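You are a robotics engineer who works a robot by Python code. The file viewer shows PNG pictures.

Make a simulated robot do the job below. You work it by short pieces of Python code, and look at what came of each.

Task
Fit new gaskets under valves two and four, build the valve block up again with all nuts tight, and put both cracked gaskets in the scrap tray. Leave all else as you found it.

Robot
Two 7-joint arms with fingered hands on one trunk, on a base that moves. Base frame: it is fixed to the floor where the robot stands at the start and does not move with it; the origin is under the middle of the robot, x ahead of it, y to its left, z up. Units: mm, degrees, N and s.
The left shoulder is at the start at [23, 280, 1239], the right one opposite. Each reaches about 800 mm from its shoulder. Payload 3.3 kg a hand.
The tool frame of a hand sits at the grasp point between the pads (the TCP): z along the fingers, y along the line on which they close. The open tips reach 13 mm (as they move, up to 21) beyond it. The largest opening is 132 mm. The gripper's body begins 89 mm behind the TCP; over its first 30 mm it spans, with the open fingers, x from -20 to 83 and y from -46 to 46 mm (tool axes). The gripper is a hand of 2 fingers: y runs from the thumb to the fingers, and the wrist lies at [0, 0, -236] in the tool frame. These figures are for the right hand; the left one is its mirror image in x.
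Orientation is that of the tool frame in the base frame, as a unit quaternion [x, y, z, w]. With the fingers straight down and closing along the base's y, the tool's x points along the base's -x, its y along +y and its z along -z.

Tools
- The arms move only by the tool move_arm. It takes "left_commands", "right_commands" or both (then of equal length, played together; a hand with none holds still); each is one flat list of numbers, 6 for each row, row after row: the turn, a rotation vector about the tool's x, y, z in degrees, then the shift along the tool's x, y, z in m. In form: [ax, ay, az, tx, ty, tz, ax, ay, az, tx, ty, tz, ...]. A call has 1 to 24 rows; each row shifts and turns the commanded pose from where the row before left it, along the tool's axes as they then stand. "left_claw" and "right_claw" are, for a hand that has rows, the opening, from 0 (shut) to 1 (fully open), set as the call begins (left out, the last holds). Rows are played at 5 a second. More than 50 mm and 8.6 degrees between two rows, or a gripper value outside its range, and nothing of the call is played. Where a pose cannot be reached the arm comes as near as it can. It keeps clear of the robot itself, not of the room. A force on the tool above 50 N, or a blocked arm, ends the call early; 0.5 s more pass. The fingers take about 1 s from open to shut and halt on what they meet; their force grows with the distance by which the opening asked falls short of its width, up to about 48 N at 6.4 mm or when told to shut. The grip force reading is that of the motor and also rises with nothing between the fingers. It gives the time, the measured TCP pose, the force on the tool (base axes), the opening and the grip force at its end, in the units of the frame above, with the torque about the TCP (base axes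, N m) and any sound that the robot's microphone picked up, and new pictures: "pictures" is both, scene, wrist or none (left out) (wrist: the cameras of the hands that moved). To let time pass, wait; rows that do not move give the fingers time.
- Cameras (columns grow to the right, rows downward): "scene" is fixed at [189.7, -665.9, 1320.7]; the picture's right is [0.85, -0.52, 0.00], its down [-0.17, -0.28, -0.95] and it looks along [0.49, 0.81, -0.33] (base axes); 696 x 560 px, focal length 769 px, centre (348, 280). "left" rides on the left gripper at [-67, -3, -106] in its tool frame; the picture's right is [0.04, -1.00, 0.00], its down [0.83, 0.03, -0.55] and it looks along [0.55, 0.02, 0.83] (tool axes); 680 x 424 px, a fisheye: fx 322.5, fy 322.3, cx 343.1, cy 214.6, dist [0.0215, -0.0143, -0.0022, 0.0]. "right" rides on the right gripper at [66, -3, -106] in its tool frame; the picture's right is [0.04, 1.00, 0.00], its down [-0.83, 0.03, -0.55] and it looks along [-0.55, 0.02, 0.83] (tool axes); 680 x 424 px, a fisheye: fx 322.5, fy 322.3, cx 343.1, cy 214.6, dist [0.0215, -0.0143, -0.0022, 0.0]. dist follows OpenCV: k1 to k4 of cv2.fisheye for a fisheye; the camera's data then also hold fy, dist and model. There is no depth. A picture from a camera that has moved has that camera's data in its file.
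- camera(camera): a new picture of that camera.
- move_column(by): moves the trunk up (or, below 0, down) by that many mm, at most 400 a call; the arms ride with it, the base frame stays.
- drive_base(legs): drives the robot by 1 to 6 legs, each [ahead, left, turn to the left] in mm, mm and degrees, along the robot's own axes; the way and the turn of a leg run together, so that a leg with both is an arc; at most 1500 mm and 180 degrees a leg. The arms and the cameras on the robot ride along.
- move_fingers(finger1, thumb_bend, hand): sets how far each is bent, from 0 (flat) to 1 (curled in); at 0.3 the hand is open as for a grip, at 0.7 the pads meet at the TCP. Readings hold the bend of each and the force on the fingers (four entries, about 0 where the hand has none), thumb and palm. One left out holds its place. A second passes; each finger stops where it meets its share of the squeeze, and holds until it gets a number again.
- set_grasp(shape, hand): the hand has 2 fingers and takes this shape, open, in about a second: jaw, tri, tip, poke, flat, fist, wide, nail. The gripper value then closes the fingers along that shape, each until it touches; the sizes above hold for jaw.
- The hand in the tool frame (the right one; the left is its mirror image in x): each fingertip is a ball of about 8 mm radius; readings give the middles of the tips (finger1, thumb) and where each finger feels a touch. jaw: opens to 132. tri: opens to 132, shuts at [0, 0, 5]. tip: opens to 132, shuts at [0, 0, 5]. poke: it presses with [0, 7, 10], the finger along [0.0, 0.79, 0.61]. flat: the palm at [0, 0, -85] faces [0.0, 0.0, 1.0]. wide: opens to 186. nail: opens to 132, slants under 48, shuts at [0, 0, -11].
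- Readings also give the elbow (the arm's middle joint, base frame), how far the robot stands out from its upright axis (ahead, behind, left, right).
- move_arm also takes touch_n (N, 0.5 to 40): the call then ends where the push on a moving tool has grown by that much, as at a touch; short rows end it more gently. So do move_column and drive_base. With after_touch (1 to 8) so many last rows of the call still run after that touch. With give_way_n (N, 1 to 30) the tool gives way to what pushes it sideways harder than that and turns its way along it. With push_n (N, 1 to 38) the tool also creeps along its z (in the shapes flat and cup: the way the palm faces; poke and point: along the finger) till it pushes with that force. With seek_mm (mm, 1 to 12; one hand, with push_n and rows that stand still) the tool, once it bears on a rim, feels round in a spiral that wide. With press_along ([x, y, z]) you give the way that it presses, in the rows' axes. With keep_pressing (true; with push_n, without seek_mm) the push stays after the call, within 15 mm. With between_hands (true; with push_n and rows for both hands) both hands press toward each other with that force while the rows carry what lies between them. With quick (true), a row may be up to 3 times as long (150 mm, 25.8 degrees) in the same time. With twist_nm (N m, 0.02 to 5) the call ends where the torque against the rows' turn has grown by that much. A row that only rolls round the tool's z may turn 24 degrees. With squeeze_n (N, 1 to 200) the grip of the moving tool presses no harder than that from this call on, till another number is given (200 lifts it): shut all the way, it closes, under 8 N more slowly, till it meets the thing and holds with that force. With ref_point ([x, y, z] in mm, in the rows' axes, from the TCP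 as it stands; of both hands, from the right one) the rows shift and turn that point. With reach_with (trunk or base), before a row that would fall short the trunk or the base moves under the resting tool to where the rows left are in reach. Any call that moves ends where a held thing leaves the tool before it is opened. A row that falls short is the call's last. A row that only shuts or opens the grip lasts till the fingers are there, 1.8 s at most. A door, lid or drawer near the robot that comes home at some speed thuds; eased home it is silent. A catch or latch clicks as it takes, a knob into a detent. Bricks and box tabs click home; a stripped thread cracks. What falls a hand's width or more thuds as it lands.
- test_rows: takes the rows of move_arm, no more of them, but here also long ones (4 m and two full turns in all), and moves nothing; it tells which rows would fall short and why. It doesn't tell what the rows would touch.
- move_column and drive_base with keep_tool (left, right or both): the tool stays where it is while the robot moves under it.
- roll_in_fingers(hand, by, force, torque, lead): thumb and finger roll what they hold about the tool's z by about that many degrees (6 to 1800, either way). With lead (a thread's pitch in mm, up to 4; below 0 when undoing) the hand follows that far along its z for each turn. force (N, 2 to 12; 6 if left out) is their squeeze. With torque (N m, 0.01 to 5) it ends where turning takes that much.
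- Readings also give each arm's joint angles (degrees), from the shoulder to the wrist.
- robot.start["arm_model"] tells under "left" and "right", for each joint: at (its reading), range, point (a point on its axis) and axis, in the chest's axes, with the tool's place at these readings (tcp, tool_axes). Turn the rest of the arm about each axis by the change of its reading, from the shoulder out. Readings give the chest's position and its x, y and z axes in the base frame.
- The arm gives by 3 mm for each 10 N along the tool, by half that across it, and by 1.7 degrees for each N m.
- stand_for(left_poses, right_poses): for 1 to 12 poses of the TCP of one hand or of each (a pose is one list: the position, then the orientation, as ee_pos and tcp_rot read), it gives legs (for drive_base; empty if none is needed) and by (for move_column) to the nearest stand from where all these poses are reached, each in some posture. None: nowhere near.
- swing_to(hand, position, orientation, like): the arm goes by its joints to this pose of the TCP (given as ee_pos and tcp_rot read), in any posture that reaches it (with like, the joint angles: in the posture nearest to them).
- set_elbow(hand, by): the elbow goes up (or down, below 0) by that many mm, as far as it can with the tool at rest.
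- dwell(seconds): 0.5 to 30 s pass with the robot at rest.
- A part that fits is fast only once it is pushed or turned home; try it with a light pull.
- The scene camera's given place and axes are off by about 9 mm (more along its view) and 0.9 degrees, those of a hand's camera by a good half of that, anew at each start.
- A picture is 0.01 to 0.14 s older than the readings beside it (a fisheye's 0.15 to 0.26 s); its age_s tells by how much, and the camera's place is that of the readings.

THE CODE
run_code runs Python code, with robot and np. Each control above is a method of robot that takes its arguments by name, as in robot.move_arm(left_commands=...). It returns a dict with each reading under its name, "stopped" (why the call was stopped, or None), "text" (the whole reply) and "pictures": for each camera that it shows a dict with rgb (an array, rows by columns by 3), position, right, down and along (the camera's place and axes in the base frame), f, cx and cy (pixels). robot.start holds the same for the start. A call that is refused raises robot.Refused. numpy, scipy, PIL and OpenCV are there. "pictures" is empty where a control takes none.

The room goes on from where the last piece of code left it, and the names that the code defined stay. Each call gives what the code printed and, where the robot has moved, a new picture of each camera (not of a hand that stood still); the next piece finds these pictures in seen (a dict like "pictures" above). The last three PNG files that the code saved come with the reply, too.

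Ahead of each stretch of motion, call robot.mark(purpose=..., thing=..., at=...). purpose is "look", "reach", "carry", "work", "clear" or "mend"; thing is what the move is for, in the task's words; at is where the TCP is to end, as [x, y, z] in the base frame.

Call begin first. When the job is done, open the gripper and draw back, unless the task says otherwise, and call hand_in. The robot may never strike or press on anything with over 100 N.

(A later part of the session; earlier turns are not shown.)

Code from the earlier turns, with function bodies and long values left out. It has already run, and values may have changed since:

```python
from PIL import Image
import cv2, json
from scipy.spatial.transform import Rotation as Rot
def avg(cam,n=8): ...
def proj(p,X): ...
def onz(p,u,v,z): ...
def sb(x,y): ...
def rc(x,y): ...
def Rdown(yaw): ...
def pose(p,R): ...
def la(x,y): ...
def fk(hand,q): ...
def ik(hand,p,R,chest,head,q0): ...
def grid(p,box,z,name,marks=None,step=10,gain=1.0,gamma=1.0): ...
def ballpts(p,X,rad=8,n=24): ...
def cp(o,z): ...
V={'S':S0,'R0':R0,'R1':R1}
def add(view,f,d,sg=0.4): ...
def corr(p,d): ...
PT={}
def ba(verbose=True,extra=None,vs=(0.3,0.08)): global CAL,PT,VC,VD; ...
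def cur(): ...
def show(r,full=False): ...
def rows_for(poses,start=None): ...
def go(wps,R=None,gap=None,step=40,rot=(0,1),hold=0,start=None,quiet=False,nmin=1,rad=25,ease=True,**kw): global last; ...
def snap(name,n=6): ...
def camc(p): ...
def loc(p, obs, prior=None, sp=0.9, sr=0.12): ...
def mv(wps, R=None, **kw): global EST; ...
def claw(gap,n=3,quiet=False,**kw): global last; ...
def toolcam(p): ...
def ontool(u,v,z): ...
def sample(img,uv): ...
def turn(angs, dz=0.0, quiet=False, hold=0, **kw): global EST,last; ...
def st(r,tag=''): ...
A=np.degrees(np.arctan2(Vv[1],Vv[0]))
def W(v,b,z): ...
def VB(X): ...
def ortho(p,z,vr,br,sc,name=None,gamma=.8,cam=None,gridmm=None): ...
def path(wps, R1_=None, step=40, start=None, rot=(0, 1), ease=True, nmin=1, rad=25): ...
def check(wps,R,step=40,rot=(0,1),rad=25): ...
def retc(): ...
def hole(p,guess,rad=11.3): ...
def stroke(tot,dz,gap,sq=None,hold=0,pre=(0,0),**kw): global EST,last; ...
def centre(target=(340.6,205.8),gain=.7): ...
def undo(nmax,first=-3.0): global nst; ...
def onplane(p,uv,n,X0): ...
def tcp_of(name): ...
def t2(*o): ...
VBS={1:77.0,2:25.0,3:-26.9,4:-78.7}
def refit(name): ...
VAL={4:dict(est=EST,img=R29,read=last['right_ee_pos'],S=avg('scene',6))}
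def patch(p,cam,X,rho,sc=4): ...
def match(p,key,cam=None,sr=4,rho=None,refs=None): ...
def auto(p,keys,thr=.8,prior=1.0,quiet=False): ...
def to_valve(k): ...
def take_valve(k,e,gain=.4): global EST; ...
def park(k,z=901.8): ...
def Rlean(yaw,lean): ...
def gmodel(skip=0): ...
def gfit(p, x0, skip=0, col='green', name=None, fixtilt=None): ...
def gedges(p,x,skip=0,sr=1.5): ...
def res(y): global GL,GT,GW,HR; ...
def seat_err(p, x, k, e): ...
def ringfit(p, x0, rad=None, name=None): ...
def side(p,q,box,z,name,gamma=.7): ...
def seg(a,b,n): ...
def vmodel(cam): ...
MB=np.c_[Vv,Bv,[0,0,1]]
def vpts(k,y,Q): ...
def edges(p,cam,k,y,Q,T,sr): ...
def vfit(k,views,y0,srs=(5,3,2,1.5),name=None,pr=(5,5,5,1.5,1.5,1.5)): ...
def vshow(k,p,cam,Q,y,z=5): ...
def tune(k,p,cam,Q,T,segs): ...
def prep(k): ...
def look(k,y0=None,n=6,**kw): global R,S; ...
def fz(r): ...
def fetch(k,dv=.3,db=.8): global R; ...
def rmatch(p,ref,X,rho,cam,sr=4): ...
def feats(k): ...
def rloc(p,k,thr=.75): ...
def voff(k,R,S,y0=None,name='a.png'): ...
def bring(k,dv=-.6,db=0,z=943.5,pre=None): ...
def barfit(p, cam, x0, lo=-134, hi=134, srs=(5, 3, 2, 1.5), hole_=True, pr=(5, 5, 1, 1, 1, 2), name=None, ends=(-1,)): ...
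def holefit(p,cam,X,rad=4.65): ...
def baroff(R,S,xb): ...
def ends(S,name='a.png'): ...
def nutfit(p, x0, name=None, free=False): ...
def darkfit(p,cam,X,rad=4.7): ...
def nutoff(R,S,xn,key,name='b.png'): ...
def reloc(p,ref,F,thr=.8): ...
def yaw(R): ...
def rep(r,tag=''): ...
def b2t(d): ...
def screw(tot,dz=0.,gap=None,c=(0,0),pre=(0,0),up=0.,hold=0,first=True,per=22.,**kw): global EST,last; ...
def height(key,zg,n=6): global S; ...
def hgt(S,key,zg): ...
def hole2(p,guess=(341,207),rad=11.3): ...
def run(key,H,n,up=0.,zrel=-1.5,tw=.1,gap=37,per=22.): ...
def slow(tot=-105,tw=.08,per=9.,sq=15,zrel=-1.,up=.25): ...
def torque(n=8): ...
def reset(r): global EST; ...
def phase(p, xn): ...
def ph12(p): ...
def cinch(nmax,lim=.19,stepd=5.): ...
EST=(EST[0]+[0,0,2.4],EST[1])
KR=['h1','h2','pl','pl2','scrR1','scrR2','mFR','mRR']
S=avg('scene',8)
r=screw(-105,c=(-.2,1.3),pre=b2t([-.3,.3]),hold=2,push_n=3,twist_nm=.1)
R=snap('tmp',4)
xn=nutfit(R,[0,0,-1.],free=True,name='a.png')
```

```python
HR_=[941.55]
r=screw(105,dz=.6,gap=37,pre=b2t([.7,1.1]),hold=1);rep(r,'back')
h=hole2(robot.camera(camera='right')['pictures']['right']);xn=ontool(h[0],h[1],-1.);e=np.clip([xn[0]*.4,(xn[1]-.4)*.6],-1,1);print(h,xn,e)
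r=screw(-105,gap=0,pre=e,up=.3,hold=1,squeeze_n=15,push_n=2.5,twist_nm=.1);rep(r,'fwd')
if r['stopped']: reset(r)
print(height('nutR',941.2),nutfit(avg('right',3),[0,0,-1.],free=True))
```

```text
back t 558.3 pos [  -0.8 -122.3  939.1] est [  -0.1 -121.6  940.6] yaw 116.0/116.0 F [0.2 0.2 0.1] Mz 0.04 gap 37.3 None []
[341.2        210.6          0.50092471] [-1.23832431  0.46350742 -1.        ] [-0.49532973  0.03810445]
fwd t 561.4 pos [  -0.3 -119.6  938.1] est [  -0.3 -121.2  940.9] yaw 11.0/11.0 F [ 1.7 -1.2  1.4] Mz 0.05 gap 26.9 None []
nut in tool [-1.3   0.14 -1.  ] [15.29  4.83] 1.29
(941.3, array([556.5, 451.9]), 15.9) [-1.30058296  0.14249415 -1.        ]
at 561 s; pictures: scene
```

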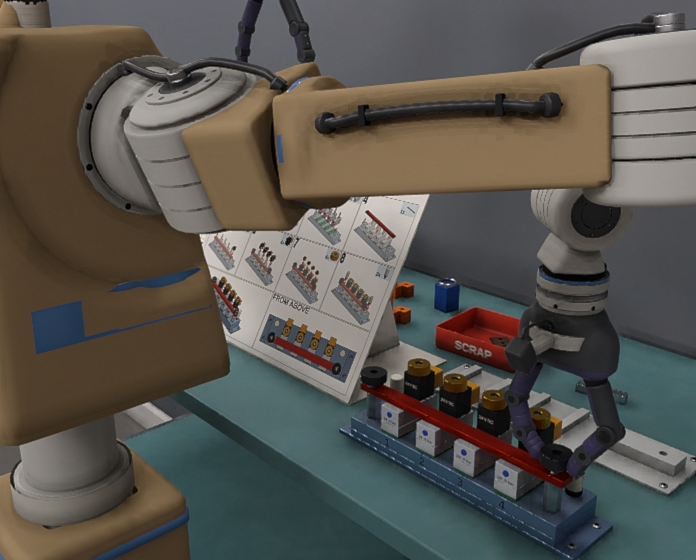

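```python
EST=(np.r_[EST[0][:2],938.8],EST[1]);HR_.append(941.3)
def run2(key,H,n,up=0.,zrel=-1.8,tw=.1,per=22.,up0=0):
    for i in range(n):
        r=screw(105,dz=up+(up0 if i==0 else 0),gap=37,hold=1)
        if r['stopped']: rep(r,'back');return False
        p=robot.camera(camera='right')['pictures']['right'];h=hole2(p);xn=ontool(h[0],h[1],zrel)
        e=np.array([xn[0]*.4,(xn[1]-.4)*.5]);e=np.clip(e,-.8,.8) if np.hypot(*e)>.35 and h[2]>.12 else np.zeros(2)
        r=screw(-105,dz=-.3,gap=0,pre=e,squeeze_n=15,twist_nm=tw,per=per)
        print('hole',h.round(1),'pre',e.round(1),end=' ');rep(r,'fwd')
        if r['stopped']: reset(r)
        if r['stopped'] or abs(r['right_moment'][2])>.09 or np.abs(r['right_contact_force']).max()>9 or not 23<r['right_finger_gap']<30: return False
    hh=height(key,H[-1]-.3*n,6);H.append(hh[0]);print('height',hh)
    return True
ok=run2('nutR',HR_,4,up=.05,up0=.8)
if ok and HR_[-1]<940.6: ok=run2('nutR',HR_,4,up=.05)
```

```text
hole [342.  208.4   0.5] pre [0. 0.] fwd t 565.6 pos [   0.4 -120.9  937.6] est [  -0.3 -121.2  939.4] yaw 11.1/11.0 F [ 2.6 -0.9  0.1] Mz 0.04 gap 26.2 None []
hole [342.6 210.4   0.5] pre [-0.2  0.3] fwd t 570.2 pos [   0.  -119.7  937.1] est [  -0.6 -121.   939.1] yaw 10.8/11.0 F [ 4.4  0.4 -0.1] Mz 0.04 gap 25.1 None []
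hole [341.6 209.8   0.5] pre [0. 0.] fwd t 575.1 pos [  -0.  -121.5  936.9] est [  -0.6 -121.   938.8] yaw 10.7/11.0 F [ 3.8  1.  -0.1] Mz 0.01 gap 25.1 None []
hole [341.  210.    0.5] pre [0. 0.] fwd t 579.7 pos [  -1.  -120.4  937.3] est [  -0.6 -121.   938.6] yaw 11.1/11.0 F [ 2.  -0.4 -1.1] Mz 0.03 gap 24.9 None []
height (940.0, array([555.9, 453.1]), 15.3)
hole [339.8 210.8   0.5] pre [-0.3 -0.3] fwd t 584.5 pos [   0.7 -120.6  936.4] est [  -0.5 -120.6  938.4] yaw 10.4/11.0 F [4.2 0.5 0.9] Mz 0.04 gap 25.2 None []
hole [342.6 210.8   0.5] pre [-0.3  0.3] fwd t 590.2 pos [   1.6 -121.6  935.6] est [  -0.9 -120.4  938.1] yaw 10.8/11.0 F [ 2.1 -1.   1.3] Mz 0.03 gap 24.6 None []
hole [340.  208.8   0.5] pre [0. 0.] fwd t 595.2 pos [  -0.5 -120.8  935.1] est [  -0.9 -120.4  937.8] yaw 10.8/11.0 F [ 4.1 -2.8  0.2] Mz 0.03 gap 24.4 None []
hole [341.  207.6   0.5] pre [0. 0.] fwd t 600.2 pos [  -0.6 -121.1  934.4] est [  -0.9 -120.4  937.6] yaw 10.8/11.0 F [ 4.3 -2.2 -0.5] Mz 0.05 gap 24.5 None []
height (938.4, array([556.3, 454.7]), 14.6)
at 600 s; pictures: scene, right
```

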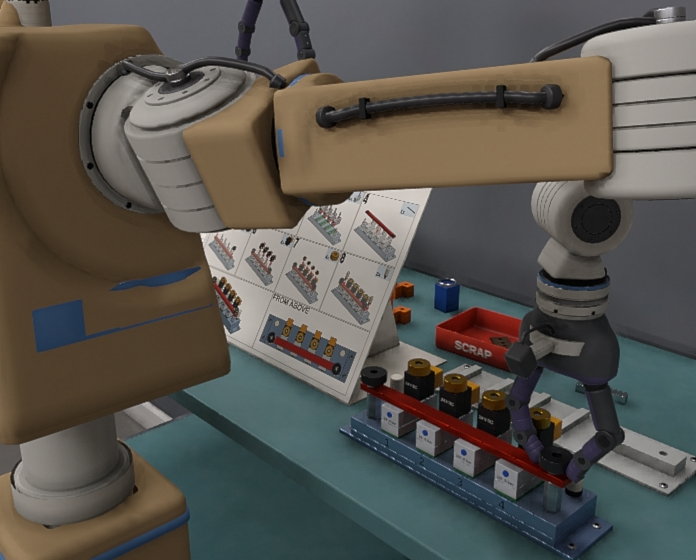

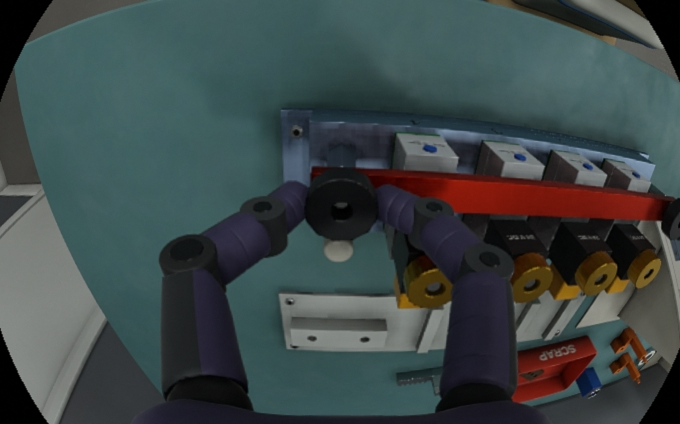

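```python
EST=(np.r_[EST[0][:2],934.9],EST[1])
r=screw(105,dz=1.7,gap=37,pre=b2t([.9,-.6]),hold=1);rep(r,'back')
h=hole2(robot.camera(camera='right')['pictures']['right']);print(h,ontool(h[0],h[1],-1.8))
r=screw(-105,dz=-.3,gap=0,squeeze_n=15,twist_nm=.1,per=22.);rep(r,'fwd')
if r['stopped']: reset(r)
else: ok=run2('nutR',HR_,1,up=.3,per=18.)
```

```text
back t 601.7 pos [  -0.7 -121.6  935.4] est [   0.  -121.   936.6] yaw 116.1/116.0 F [-0.6  0.3  0.6] Mz -0.02 gap 36.8 None []
[342.4        209.2          0.49813038] [-0.02838314  0.91241013 -1.8       ]
fwd t 604.2 pos [   0.5 -120.8  935.9] est [   0.  -121.   936.3] yaw 10.9/11.0 F [-1.3 -1.6  0. ] Mz 0.0 gap 24.3 None []
hole [341.  207.8   0.5] pre [0. 0.] fwd t 609.0 pos [   0.9 -120.4  935.4] est [   0.  -121.   936.3] yaw 10.8/11.0 F [-1.5 -0.8  0.9] Mz 0.01 gap 25.5 None []
height (937.7, array([555.7, 455.3]), 15.0)
at 609 s; pictures: scene
```

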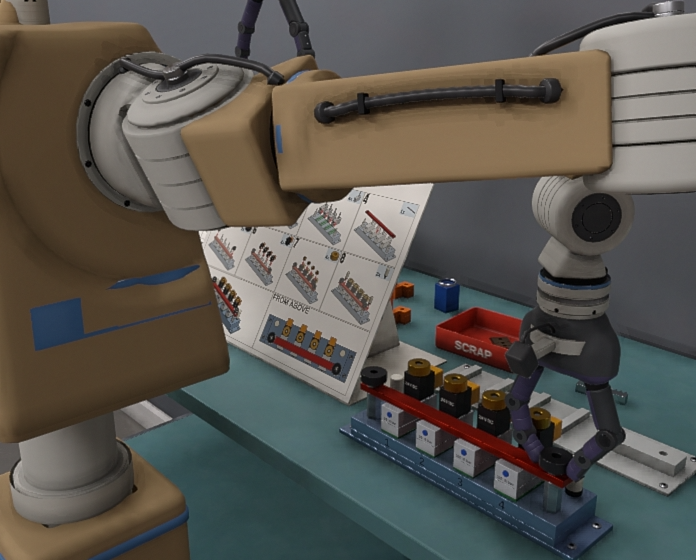

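```python
r=screw(105,dz=.3,gap=37,hold=1)
r=slow(-105,tw=.11,per=8.,sq=20,zrel=-1.6,up=0)
if r['stopped']: reset(r)
print(height('nutR',937.5))
```

```text
hole [341.6 206.2   0.5] pre [0.5 0.1] fwd t 615.2 pos [  -0.  -121.7  936.6] est [   0.1 -121.5  936.3] yaw 11.0/11.0 F [ 1.2 -2.2  0.8] Mz 0.04 gap 25.3 None []
(937.4, array([555.7, 455.6]), 15.3)
at 615 s; pictures: scene
```

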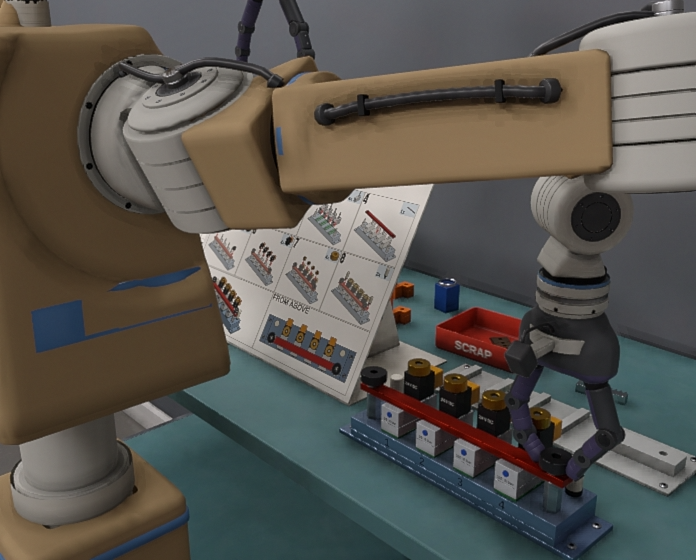

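```python
r=screw(105,dz=.3,gap=37,hold=1)
r=slow(-105,tw=.12,per=6.,sq=20,zrel=-1.4,up=0)
if r['stopped']: reset(r)
print(height('nutR',937.3),ph12(avg('right',4)))
```

```text
hole [339.8 206.4   0.5] pre [ 0.4 -0.3] fwd t 622.7 pos [   2.3 -121.2  936.4] est [   0.5 -121.8  936.3] yaw 11.2/11.0 F [ 2.3 -1.1  0.2] Mz 0.09 gap 26.2 None []
(937.1, array([555.8, 455.9]), 15.5) 1.0
at 623 s; pictures: scene
```

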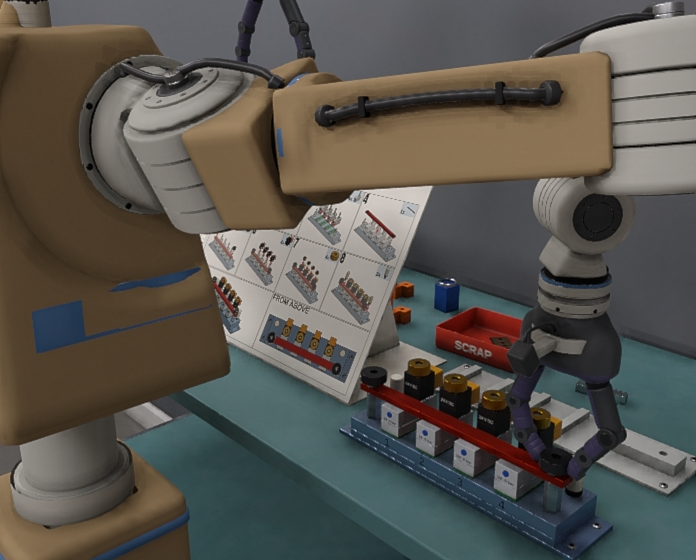

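```python
r=screw(60,dz=0,gap=37,hold=1);rep(r,'back')
pa=ph12(avg('right',4));ya=yaw(Rot.from_quat(r['right_tcp_rot']))
r=slow(-48,tw=.17,per=3.,sq=20,zrel=-1.,up=0)
if r['stopped']: reset(r)
pb=ph12(avg('right',4));yb=yaw(Rot.from_quat(r['right_tcp_rot']))
print('hand',ya-yb,'phase',pa,pb,'nut turned',ya-yb-((pa-pb+15)%30-15),r['right_moment'])
```

```text
back t 624.8 pos [   1.  -121.2  936.5] est [   0.5 -121.8  936.3] yaw 71.4/71.0 F [-0.2  0.4 -0.9] Mz 0.03 gap 37.8 None []
hole [344.4 206.2   0.5] pre [0.4 0.7] fwd t 631.1 pos [  -0.2 -122.9  937.4] est [  -0.2 -121.8  936.2] yaw 29.5/23.0 F [-1.2  1.2  0.2] Mz 0.2 gap 25.4 stopped in row 16 (right hand): the torque grew by the amount asked; the commanded pose is now the measured one ['stopped in row 16 (right hand): the torque grew by the amount asked; the commanded pose is now the measured one']
hand 41.809111932744926 phase 7.5 11.7 nut turned 46.00911193274493 [-0.01, -0.05, 0.2]
at 631 s; pictures: scene, right
```

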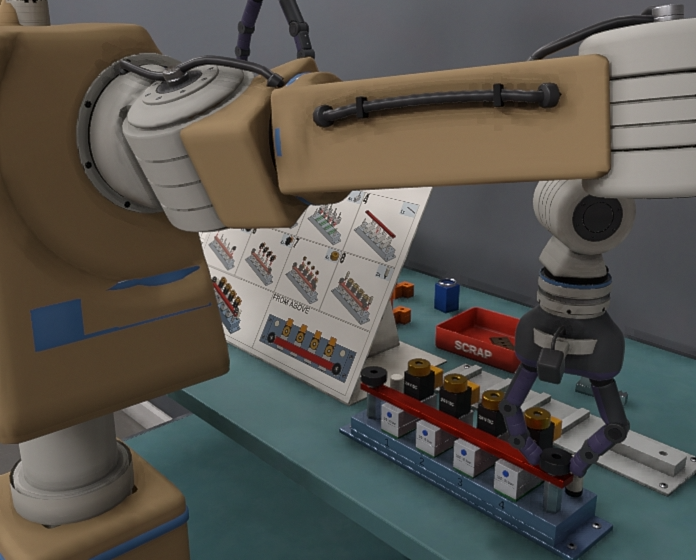

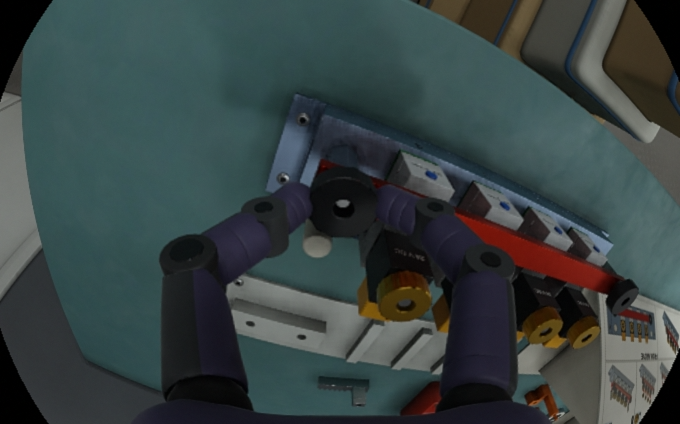

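```python
r=robot.dwell(seconds=.5);last=r;rep(r);print(r['right_moment'],r['right_touch'],r['right_finger forces'])
P3=avg('right',8);xn=nutfit(P3,[0,0,-1.],free=True);print(phase(P3,xn))
grid(P3,(280,150,400,260),8,'a.png',gamma=.45)
print(height('nutR',937.2,8));side(V['S'],S,(528,432,584,492),12,'b.png',gamma=.55)
```

```text
t 631.6 pos [  -0.2 -122.9  937.4] est [  -0.2 -122.9  937.4] yaw 29.5/29.5 F [-1.1  1.7 -0. ] Mz 0.13 gap 25.4 None []
[0.01, 0.04, 0.13] [[-0.1, 15.3, 4.5], [0.8, -13.9, 4.7]] [19.1, 0.1, 0.1, 0.0, 17.0, 0.1]
nut in tool [ 0.43  1.17 -1.  ] [15.58  4.78] 1.45
[(10, 0.25, -15.7), (12, 0.14, 14.9), (14, 0.09, 8.3), (16, 0.08, 1.4)]
(937.0, array([555.8, 456. ]), 18.5)
at 632 s; pictures: scene, a.png, b.png
```

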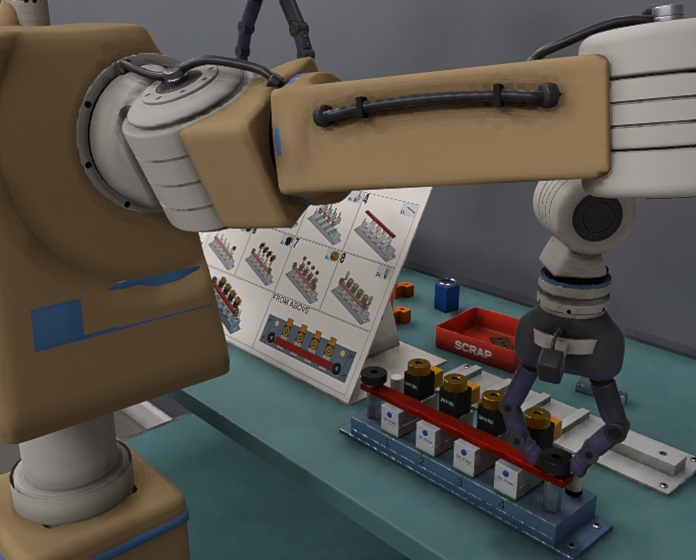

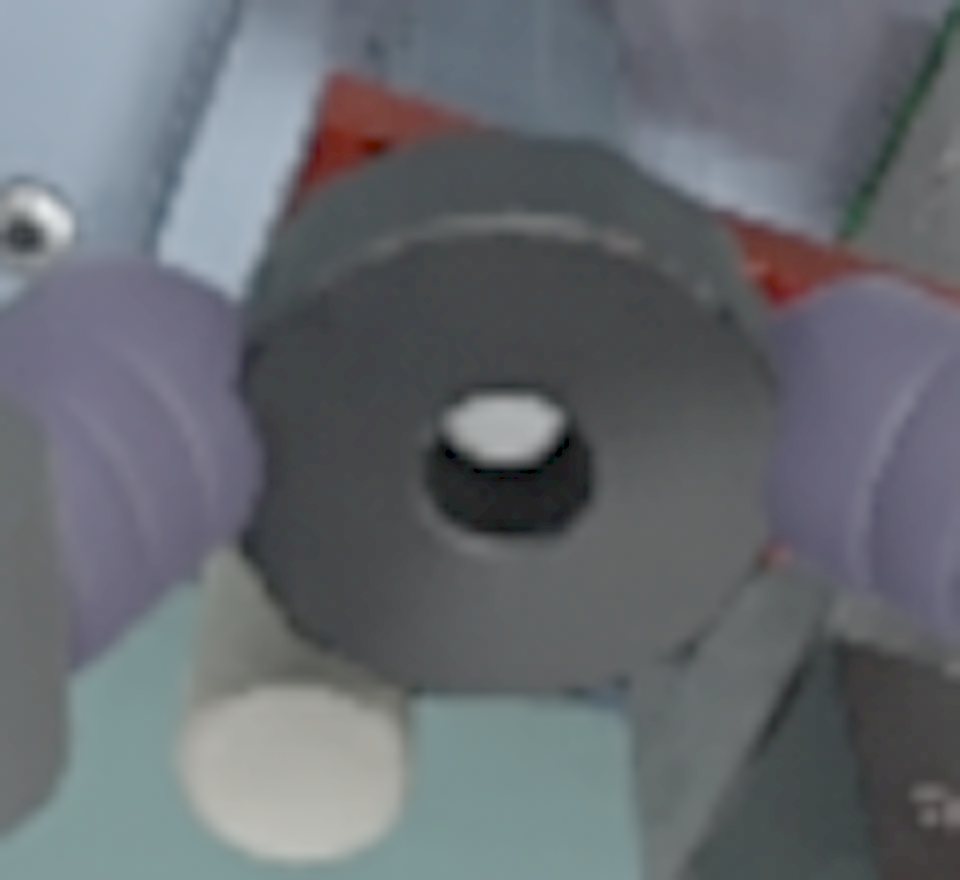

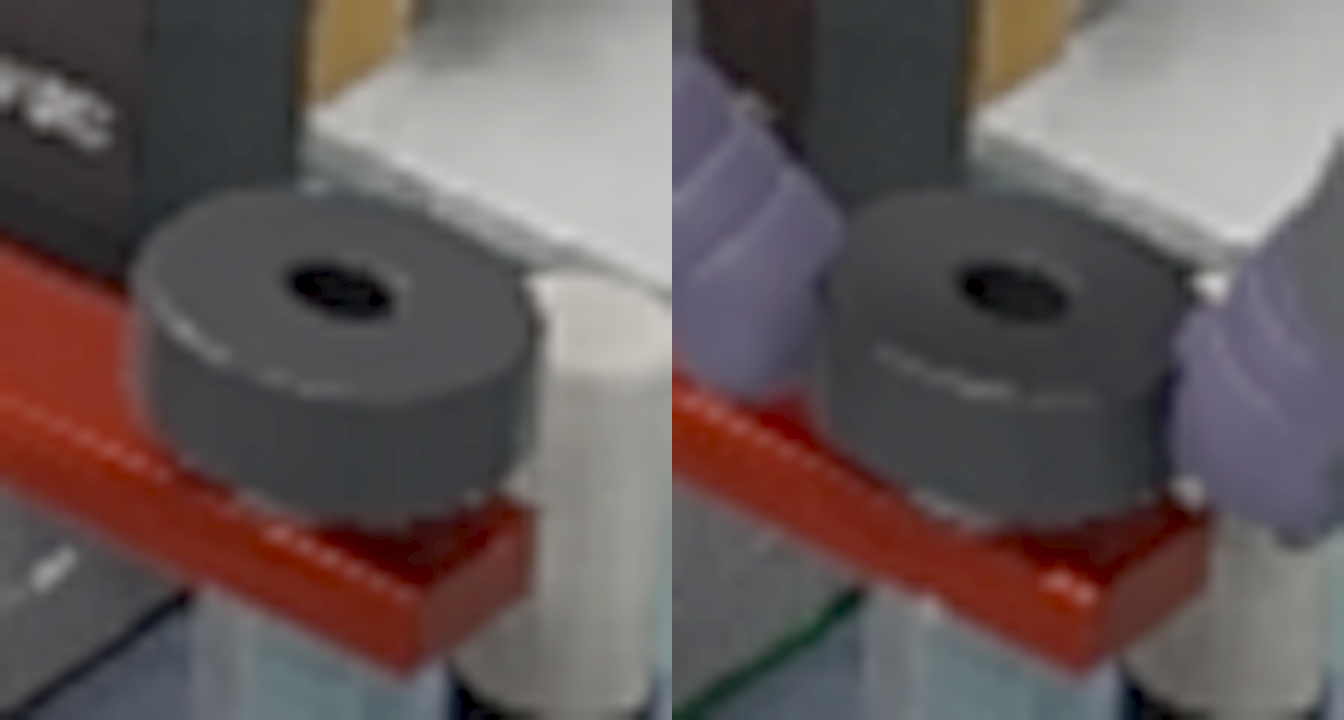

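```python
r=screw(-4,first=False,per=2.1,twist_nm=.14);rep(r)
if r['stopped']: reset(r)
P4=avg('right',8);side(P3,P4,(280,150,400,260),6,'a.png',gamma=.45);print(r['right_moment'])
```

```text
t 632.4 pos [   0.  -122.9  937.1] est [  -0.2 -122.9  937.4] yaw 25.9/25.5 F [-1.9  1.6  0.5] Mz 0.19 gap 25.3 None []
[-0.01, 0.02, 0.19]
at 632 s; pictures: scene, right, a.png
```

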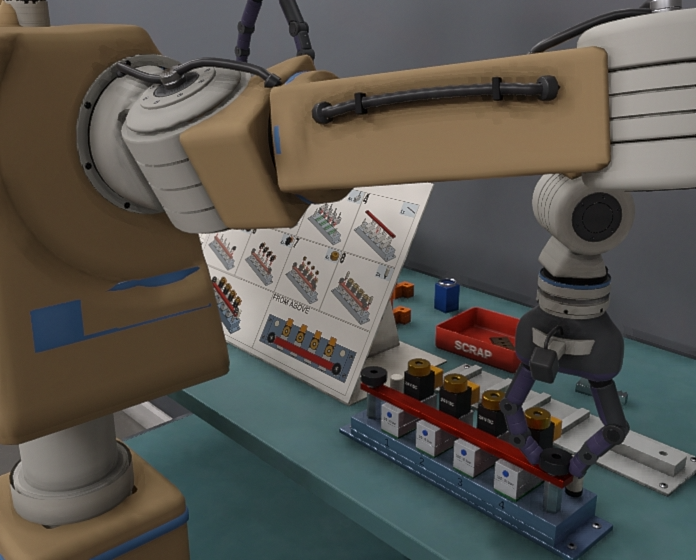

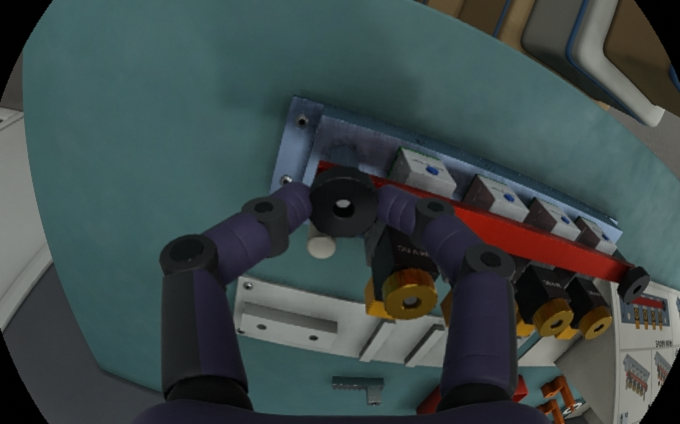

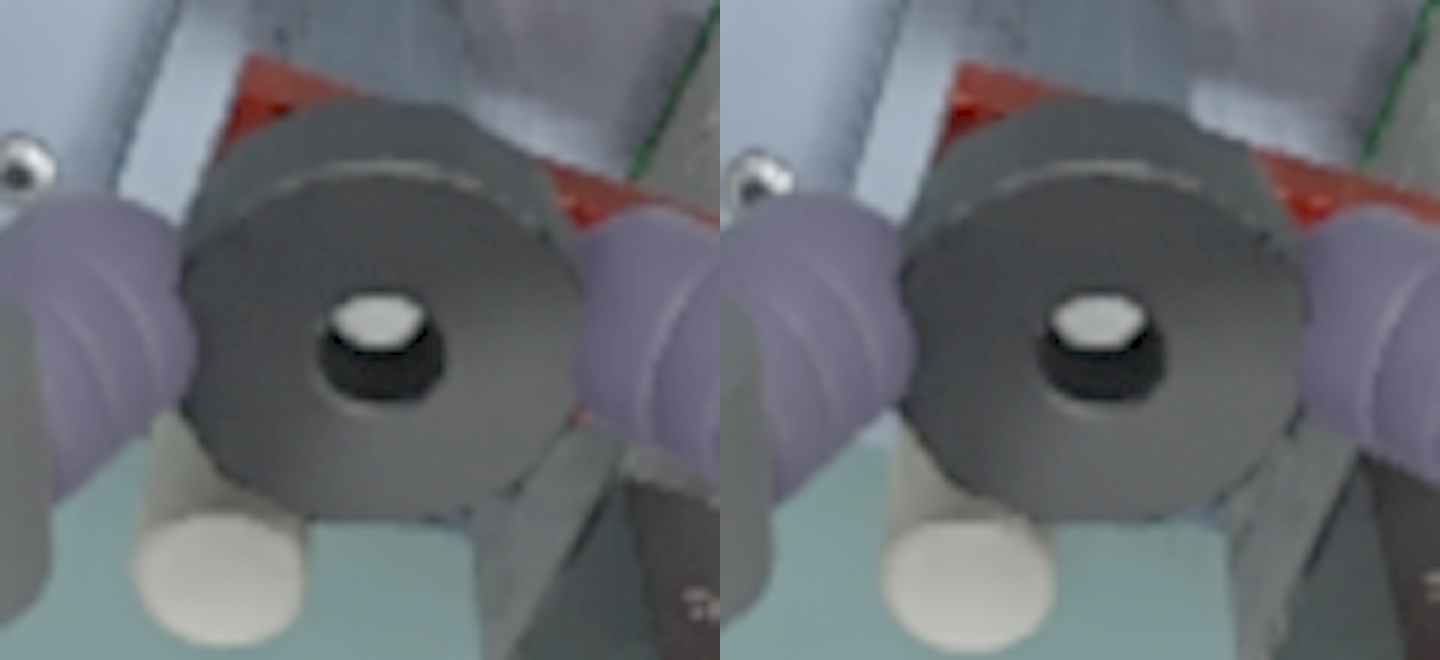

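```python
g=W(-25,-110,1090)
robot.mark(purpose="clear",thing="right clamp nut",at=list(map(float,g)))
claw(40,n=1,quiet=True);p=EST[0].copy()
r=mv([np.r_[p[:2],982]],step=24,ease=False,quiet=True)
wp=[np.r_[p[:2],1020],g]
if check(wp,Rdown(A),step=35):
    r=mv(wp,R=Rdown(A),gap=132,step=35,hold=2,quiet=True);rep(r)
R=snap('tmp',8);V.pop('tmp');S=avg('scene',10)
grid(S,(330,295,696,560),4,'a.png',gamma=.75)
grid(R,(240,60,620,400),4,'b.png',gamma=.75)
Image.fromarray(np.hstack([grid(VAL[k]['img'],(325,175,415,275),4,None) for k in (1,2,3,4)])).save('c.png')
```

```text
every row is in reach
 t 635.8 pos [ -25.1 -107.8 1088.7] est [ -25. -110. 1090.] yaw 10.9/11.0 F [-0.  -0.   0.3] Mz -0.02 gap 131.3 None []
at 636 s; pictures: scene, right, a.png, b.png, c.png
```

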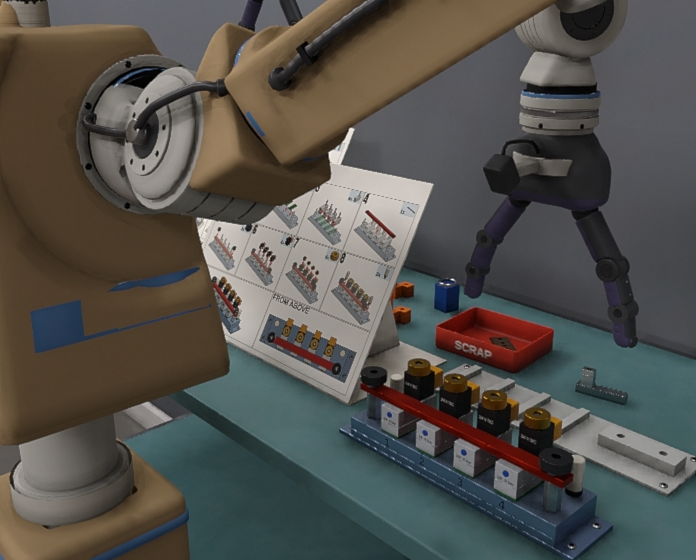

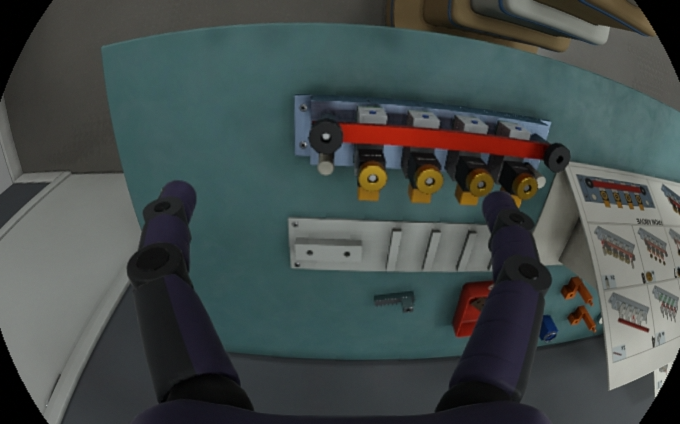

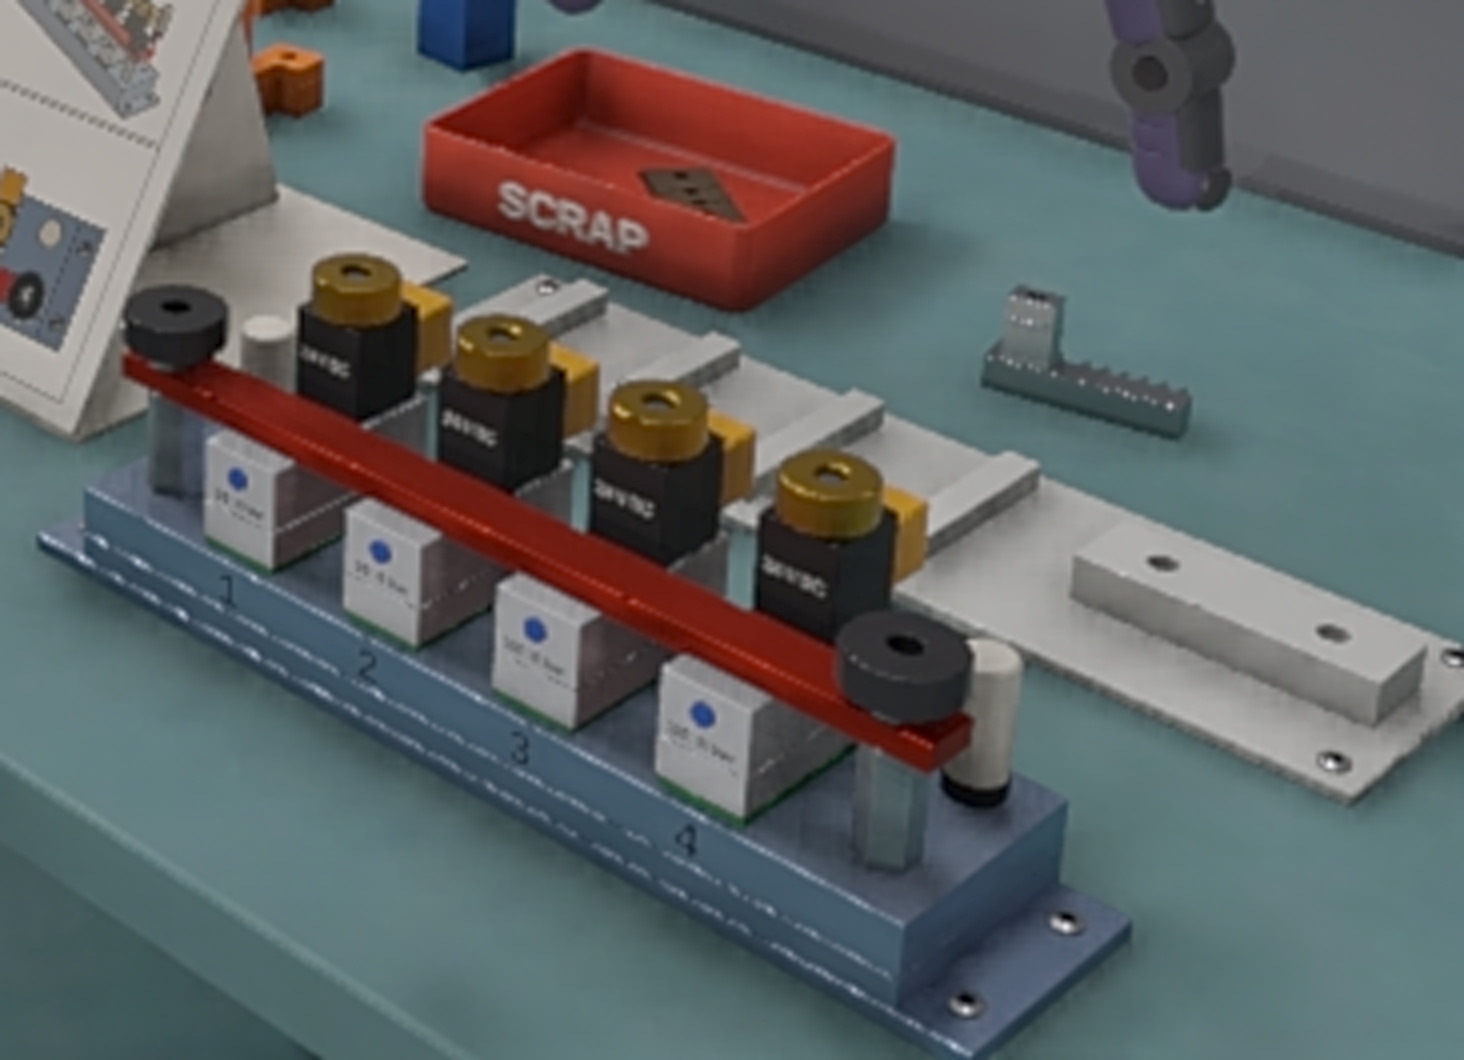

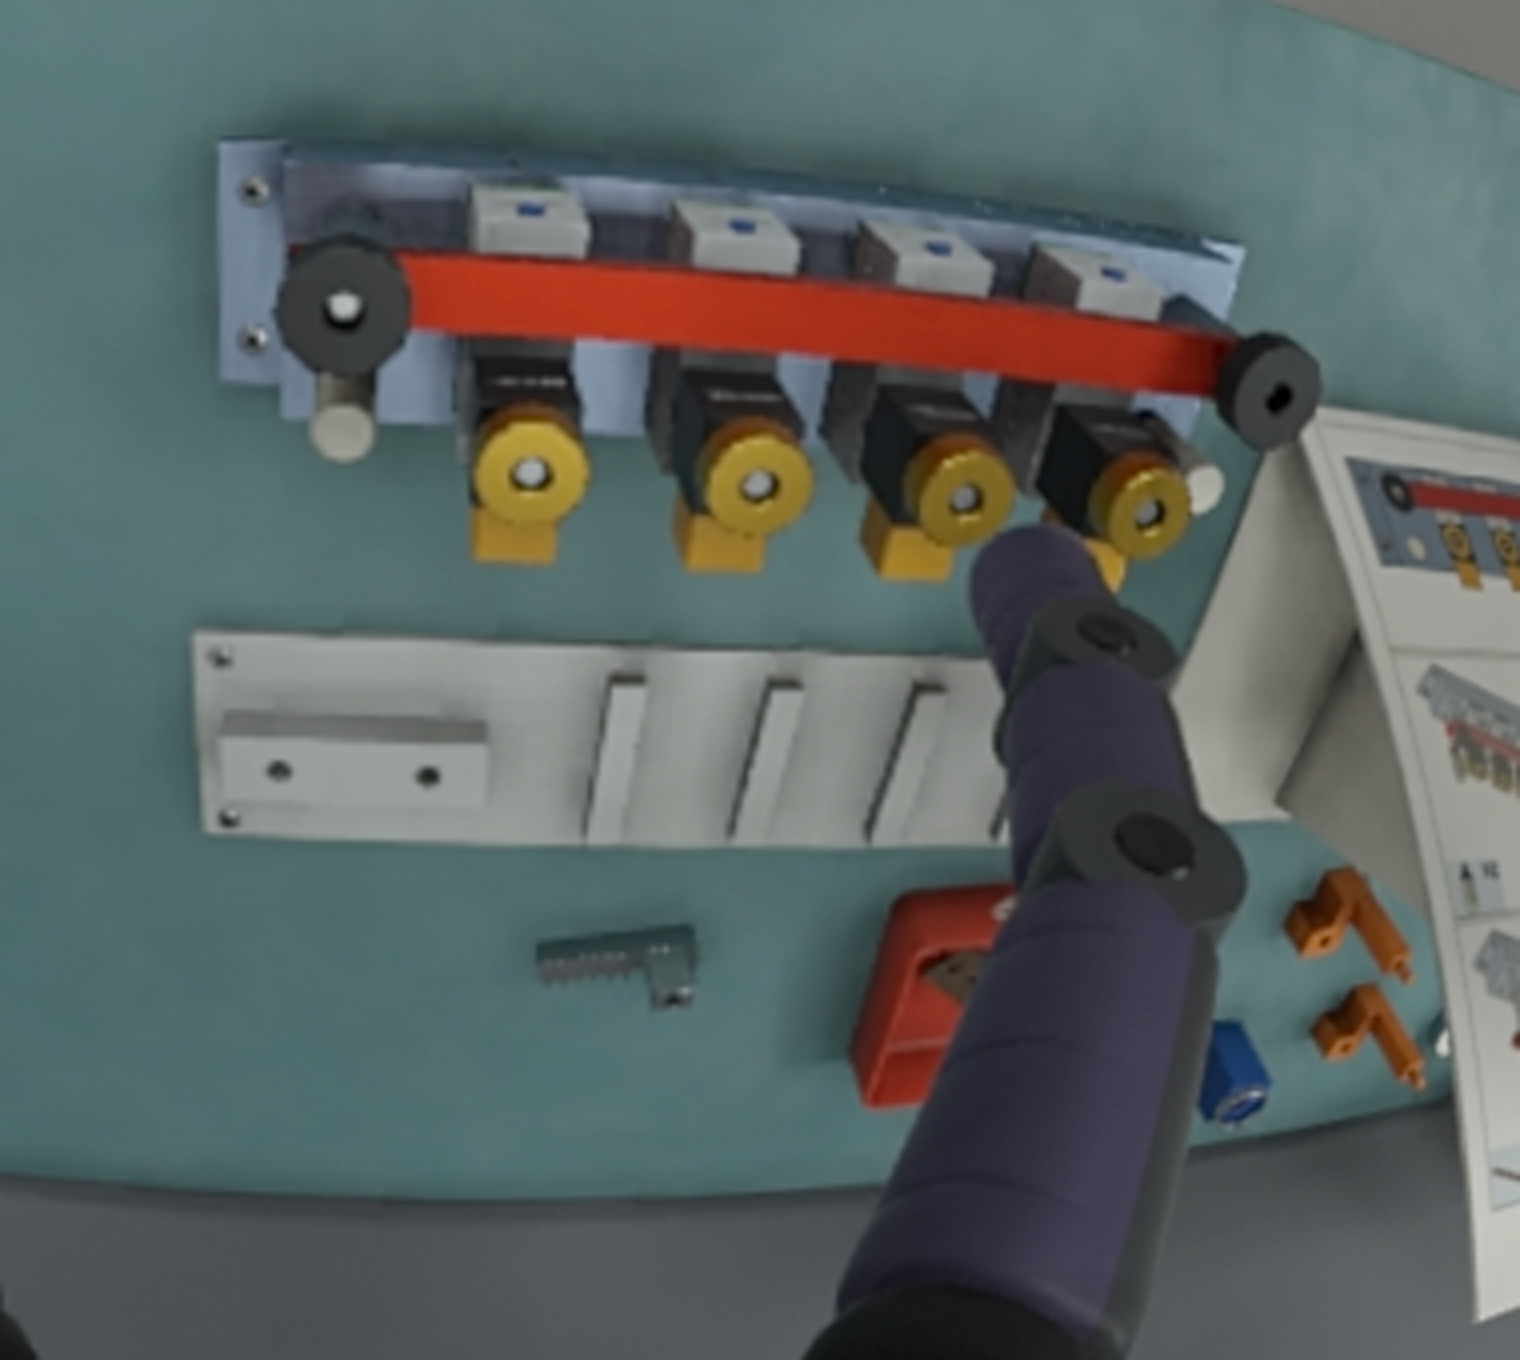

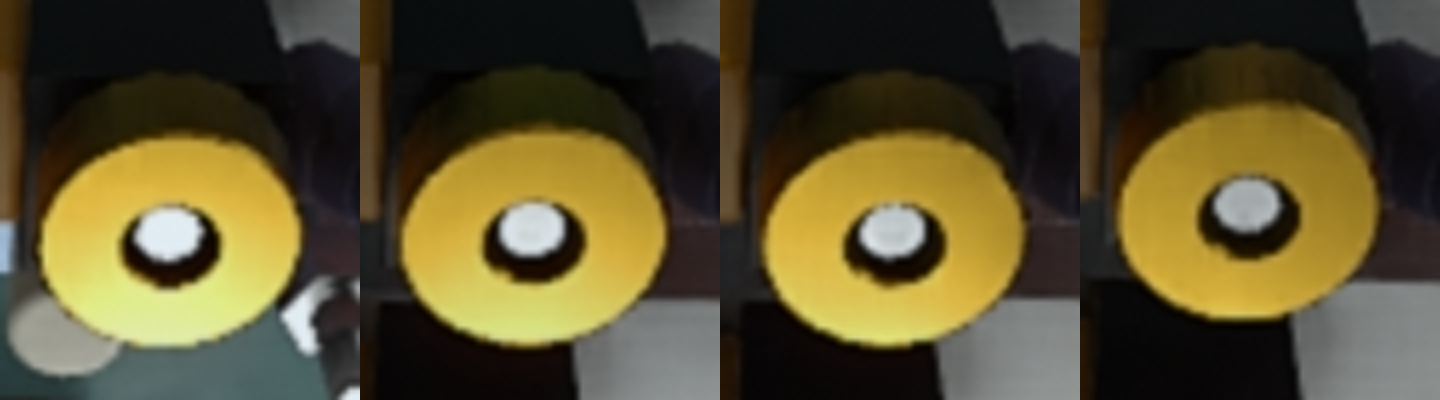

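```python
Image.fromarray(np.vstack([grid(V['S'],(330,270,696,560),3,None,gamma=.75),grid(S,(330,270,696,560),3,None,gamma=.75)])).save('a.png')
print('nuts now',hgt(S,'nutL',937.5),hgt(S,'nutR',937.2),'first',hgt(V['S'],'nutL',937.5),hgt(V['S'],'nutR',937.2))
def shift(A_,B_,c,h=13):
    c=np.round(c).astype(int);up=lambda im:cv2.resize(im.astype(np.float32),None,fx=8,fy=8,interpolation=cv2.INTER_CUBIC)
    T=up(A_['rgb'][c[1]-h:c[1]+h,c[0]-h:c[0]+h]);I=up(B_['rgb'][c[1]-h-3:c[1]+h+3,c[0]-h-3:c[0]+h+3])
    m=cv2.matchTemplate(I,T,cv2.TM_CCOEFF_NORMED);i,j=np.unravel_index(m.argmax(),m.shape);return (j/8-3,i/8-3,round(float(m.max()),2))
for k in (1,2,3,4):
    print(k,'brass nut',shift(V['S'],S,proj(VC['S'],PT['b%d'%k])+[0,4]),'coil',shift(V['S'],S,proj(VC['S'],W(19,VBS[k],931)),9),'body',shift(V['S'],S,proj(VC['S'],W(-15,VBS[k],901)),9))
for k in('silL','silR'): print(k,shift(V['S'],S,proj(VC['S'],PT[k]),7))
grid(S,(470,320,535,362),16,'b.png',gamma=.6)
```

```text
nuts now (937.9, array([373.5, 371.2]), 25.9) (937.1, array([555.7, 455.9]), 25.1) first (937.75, array([373.3, 371.3]), 23.1) (937.2, array([555.7, 455.8]), 27.9)
1 brass nut (np.float64(-0.375), np.float64(0.0), 0.99) coil (np.float64(-0.25), np.float64(0.0), 0.96) body (np.float64(-0.375), np.float64(0.0), 0.95)
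2 brass nut (np.float64(-0.25), np.float64(0.125), 0.98) coil (np.float64(0.0), np.float64(0.25), 0.97) body (np.float64(0.0), np.float64(0.25), 0.96)
3 brass nut (np.float64(-0.625), np.float64(0.0), 0.65) coil (np.float64(-0.125), np.float64(0.25), 0.96) body (np.float64(0.0), np.float64(0.25), 0.97)
4 brass nut (np.float64(-0.375), np.float64(0.0), 0.97) coil (np.float64(-0.5), np.float64(0.0), 0.98) body (np.float64(-0.5), np.float64(0.0), 0.96)
silL (np.float64(0.0), np.float64(-0.125), 0.99)
silR (np.float64(-0.125), np.float64(-0.125), 0.99)
at 636 s; pictures: a.png, b.png
```

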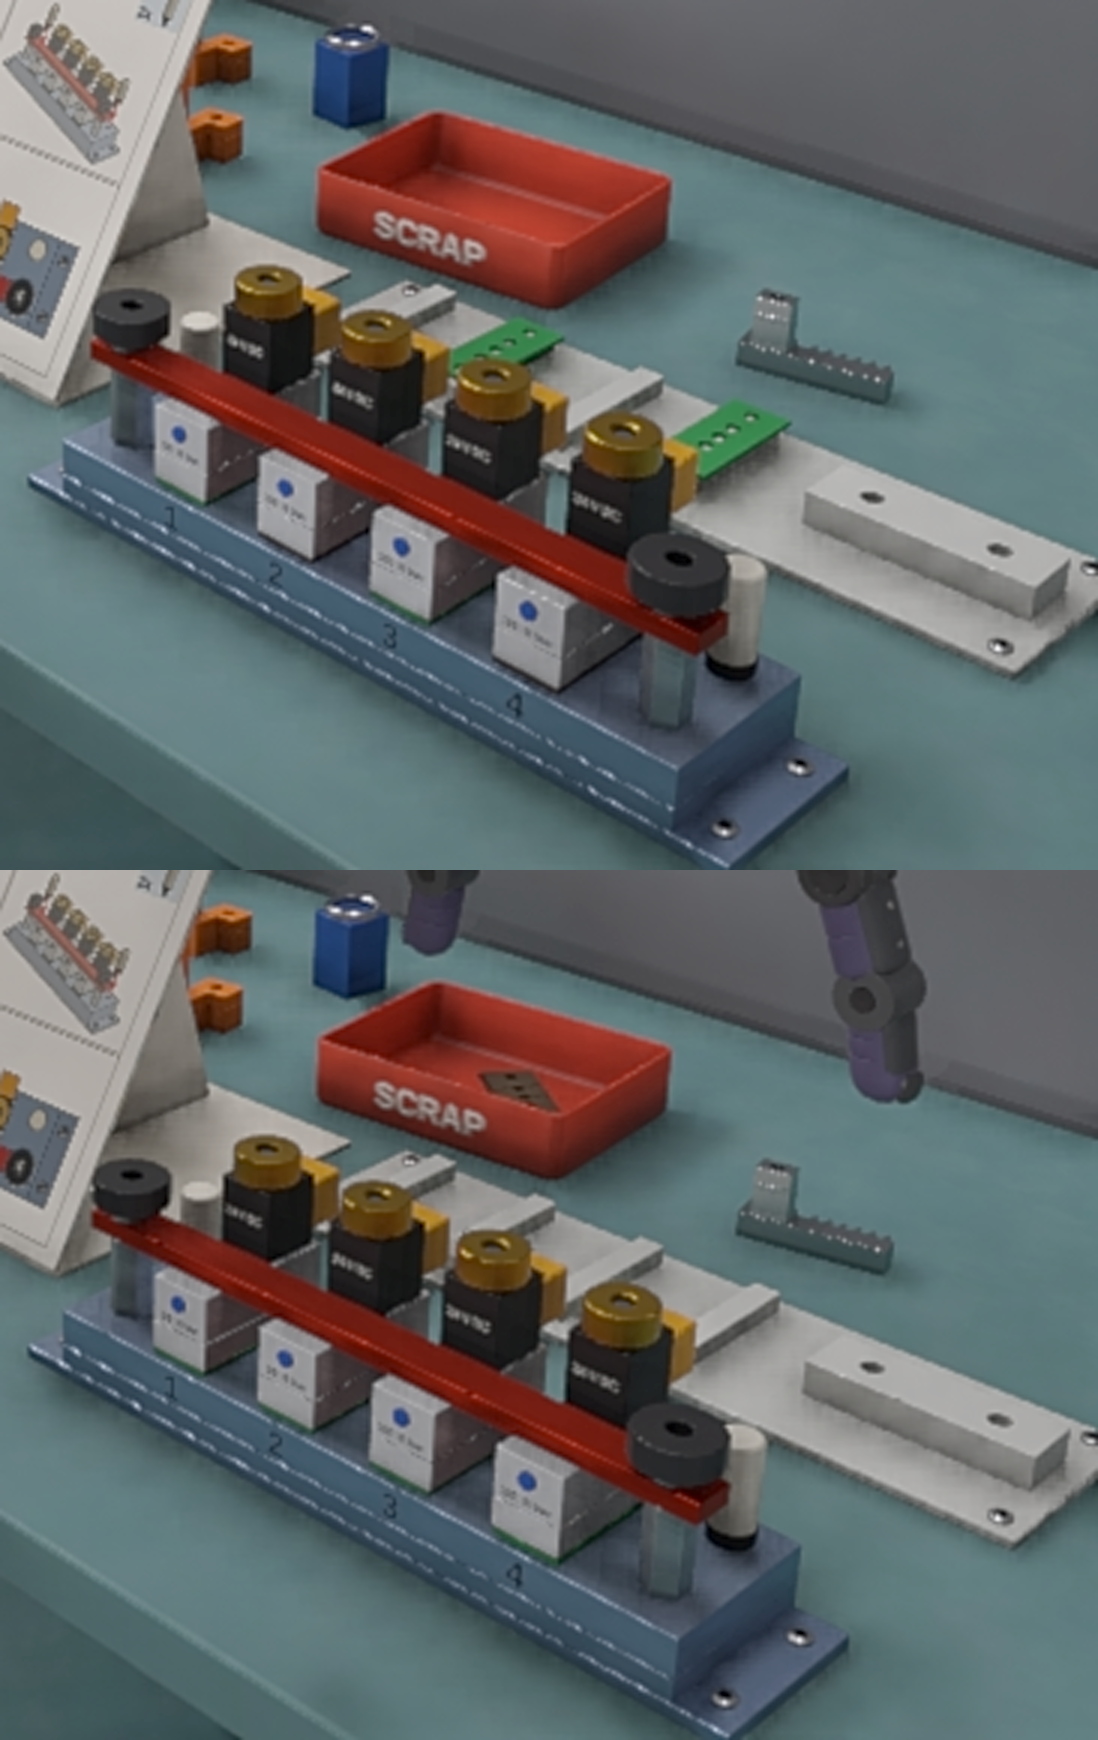

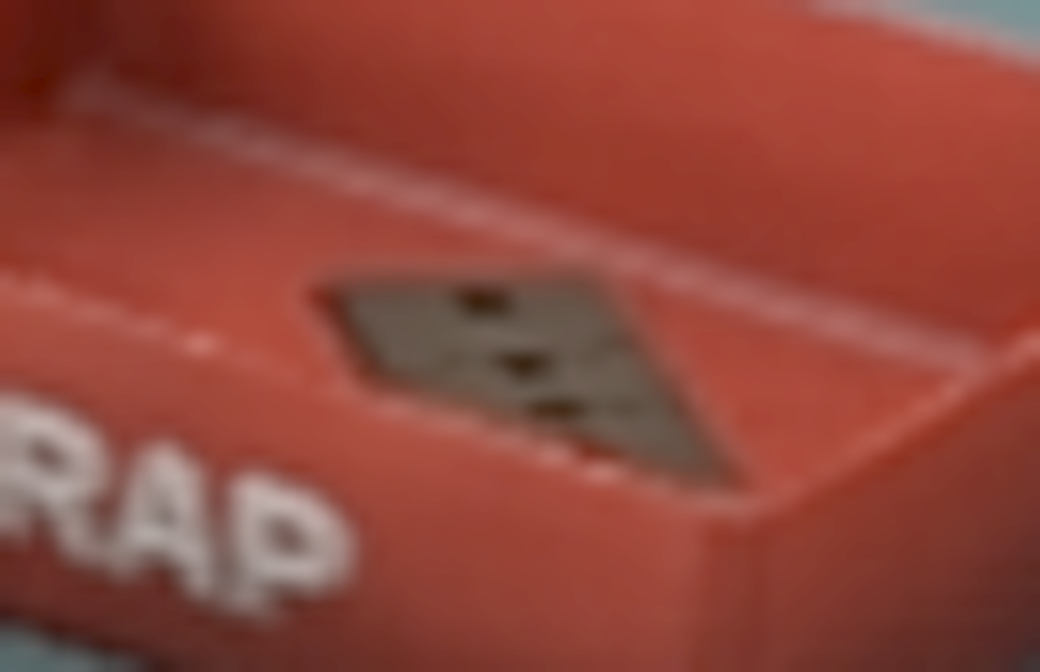

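Request:
hand_in()

```text
Handed in.
```

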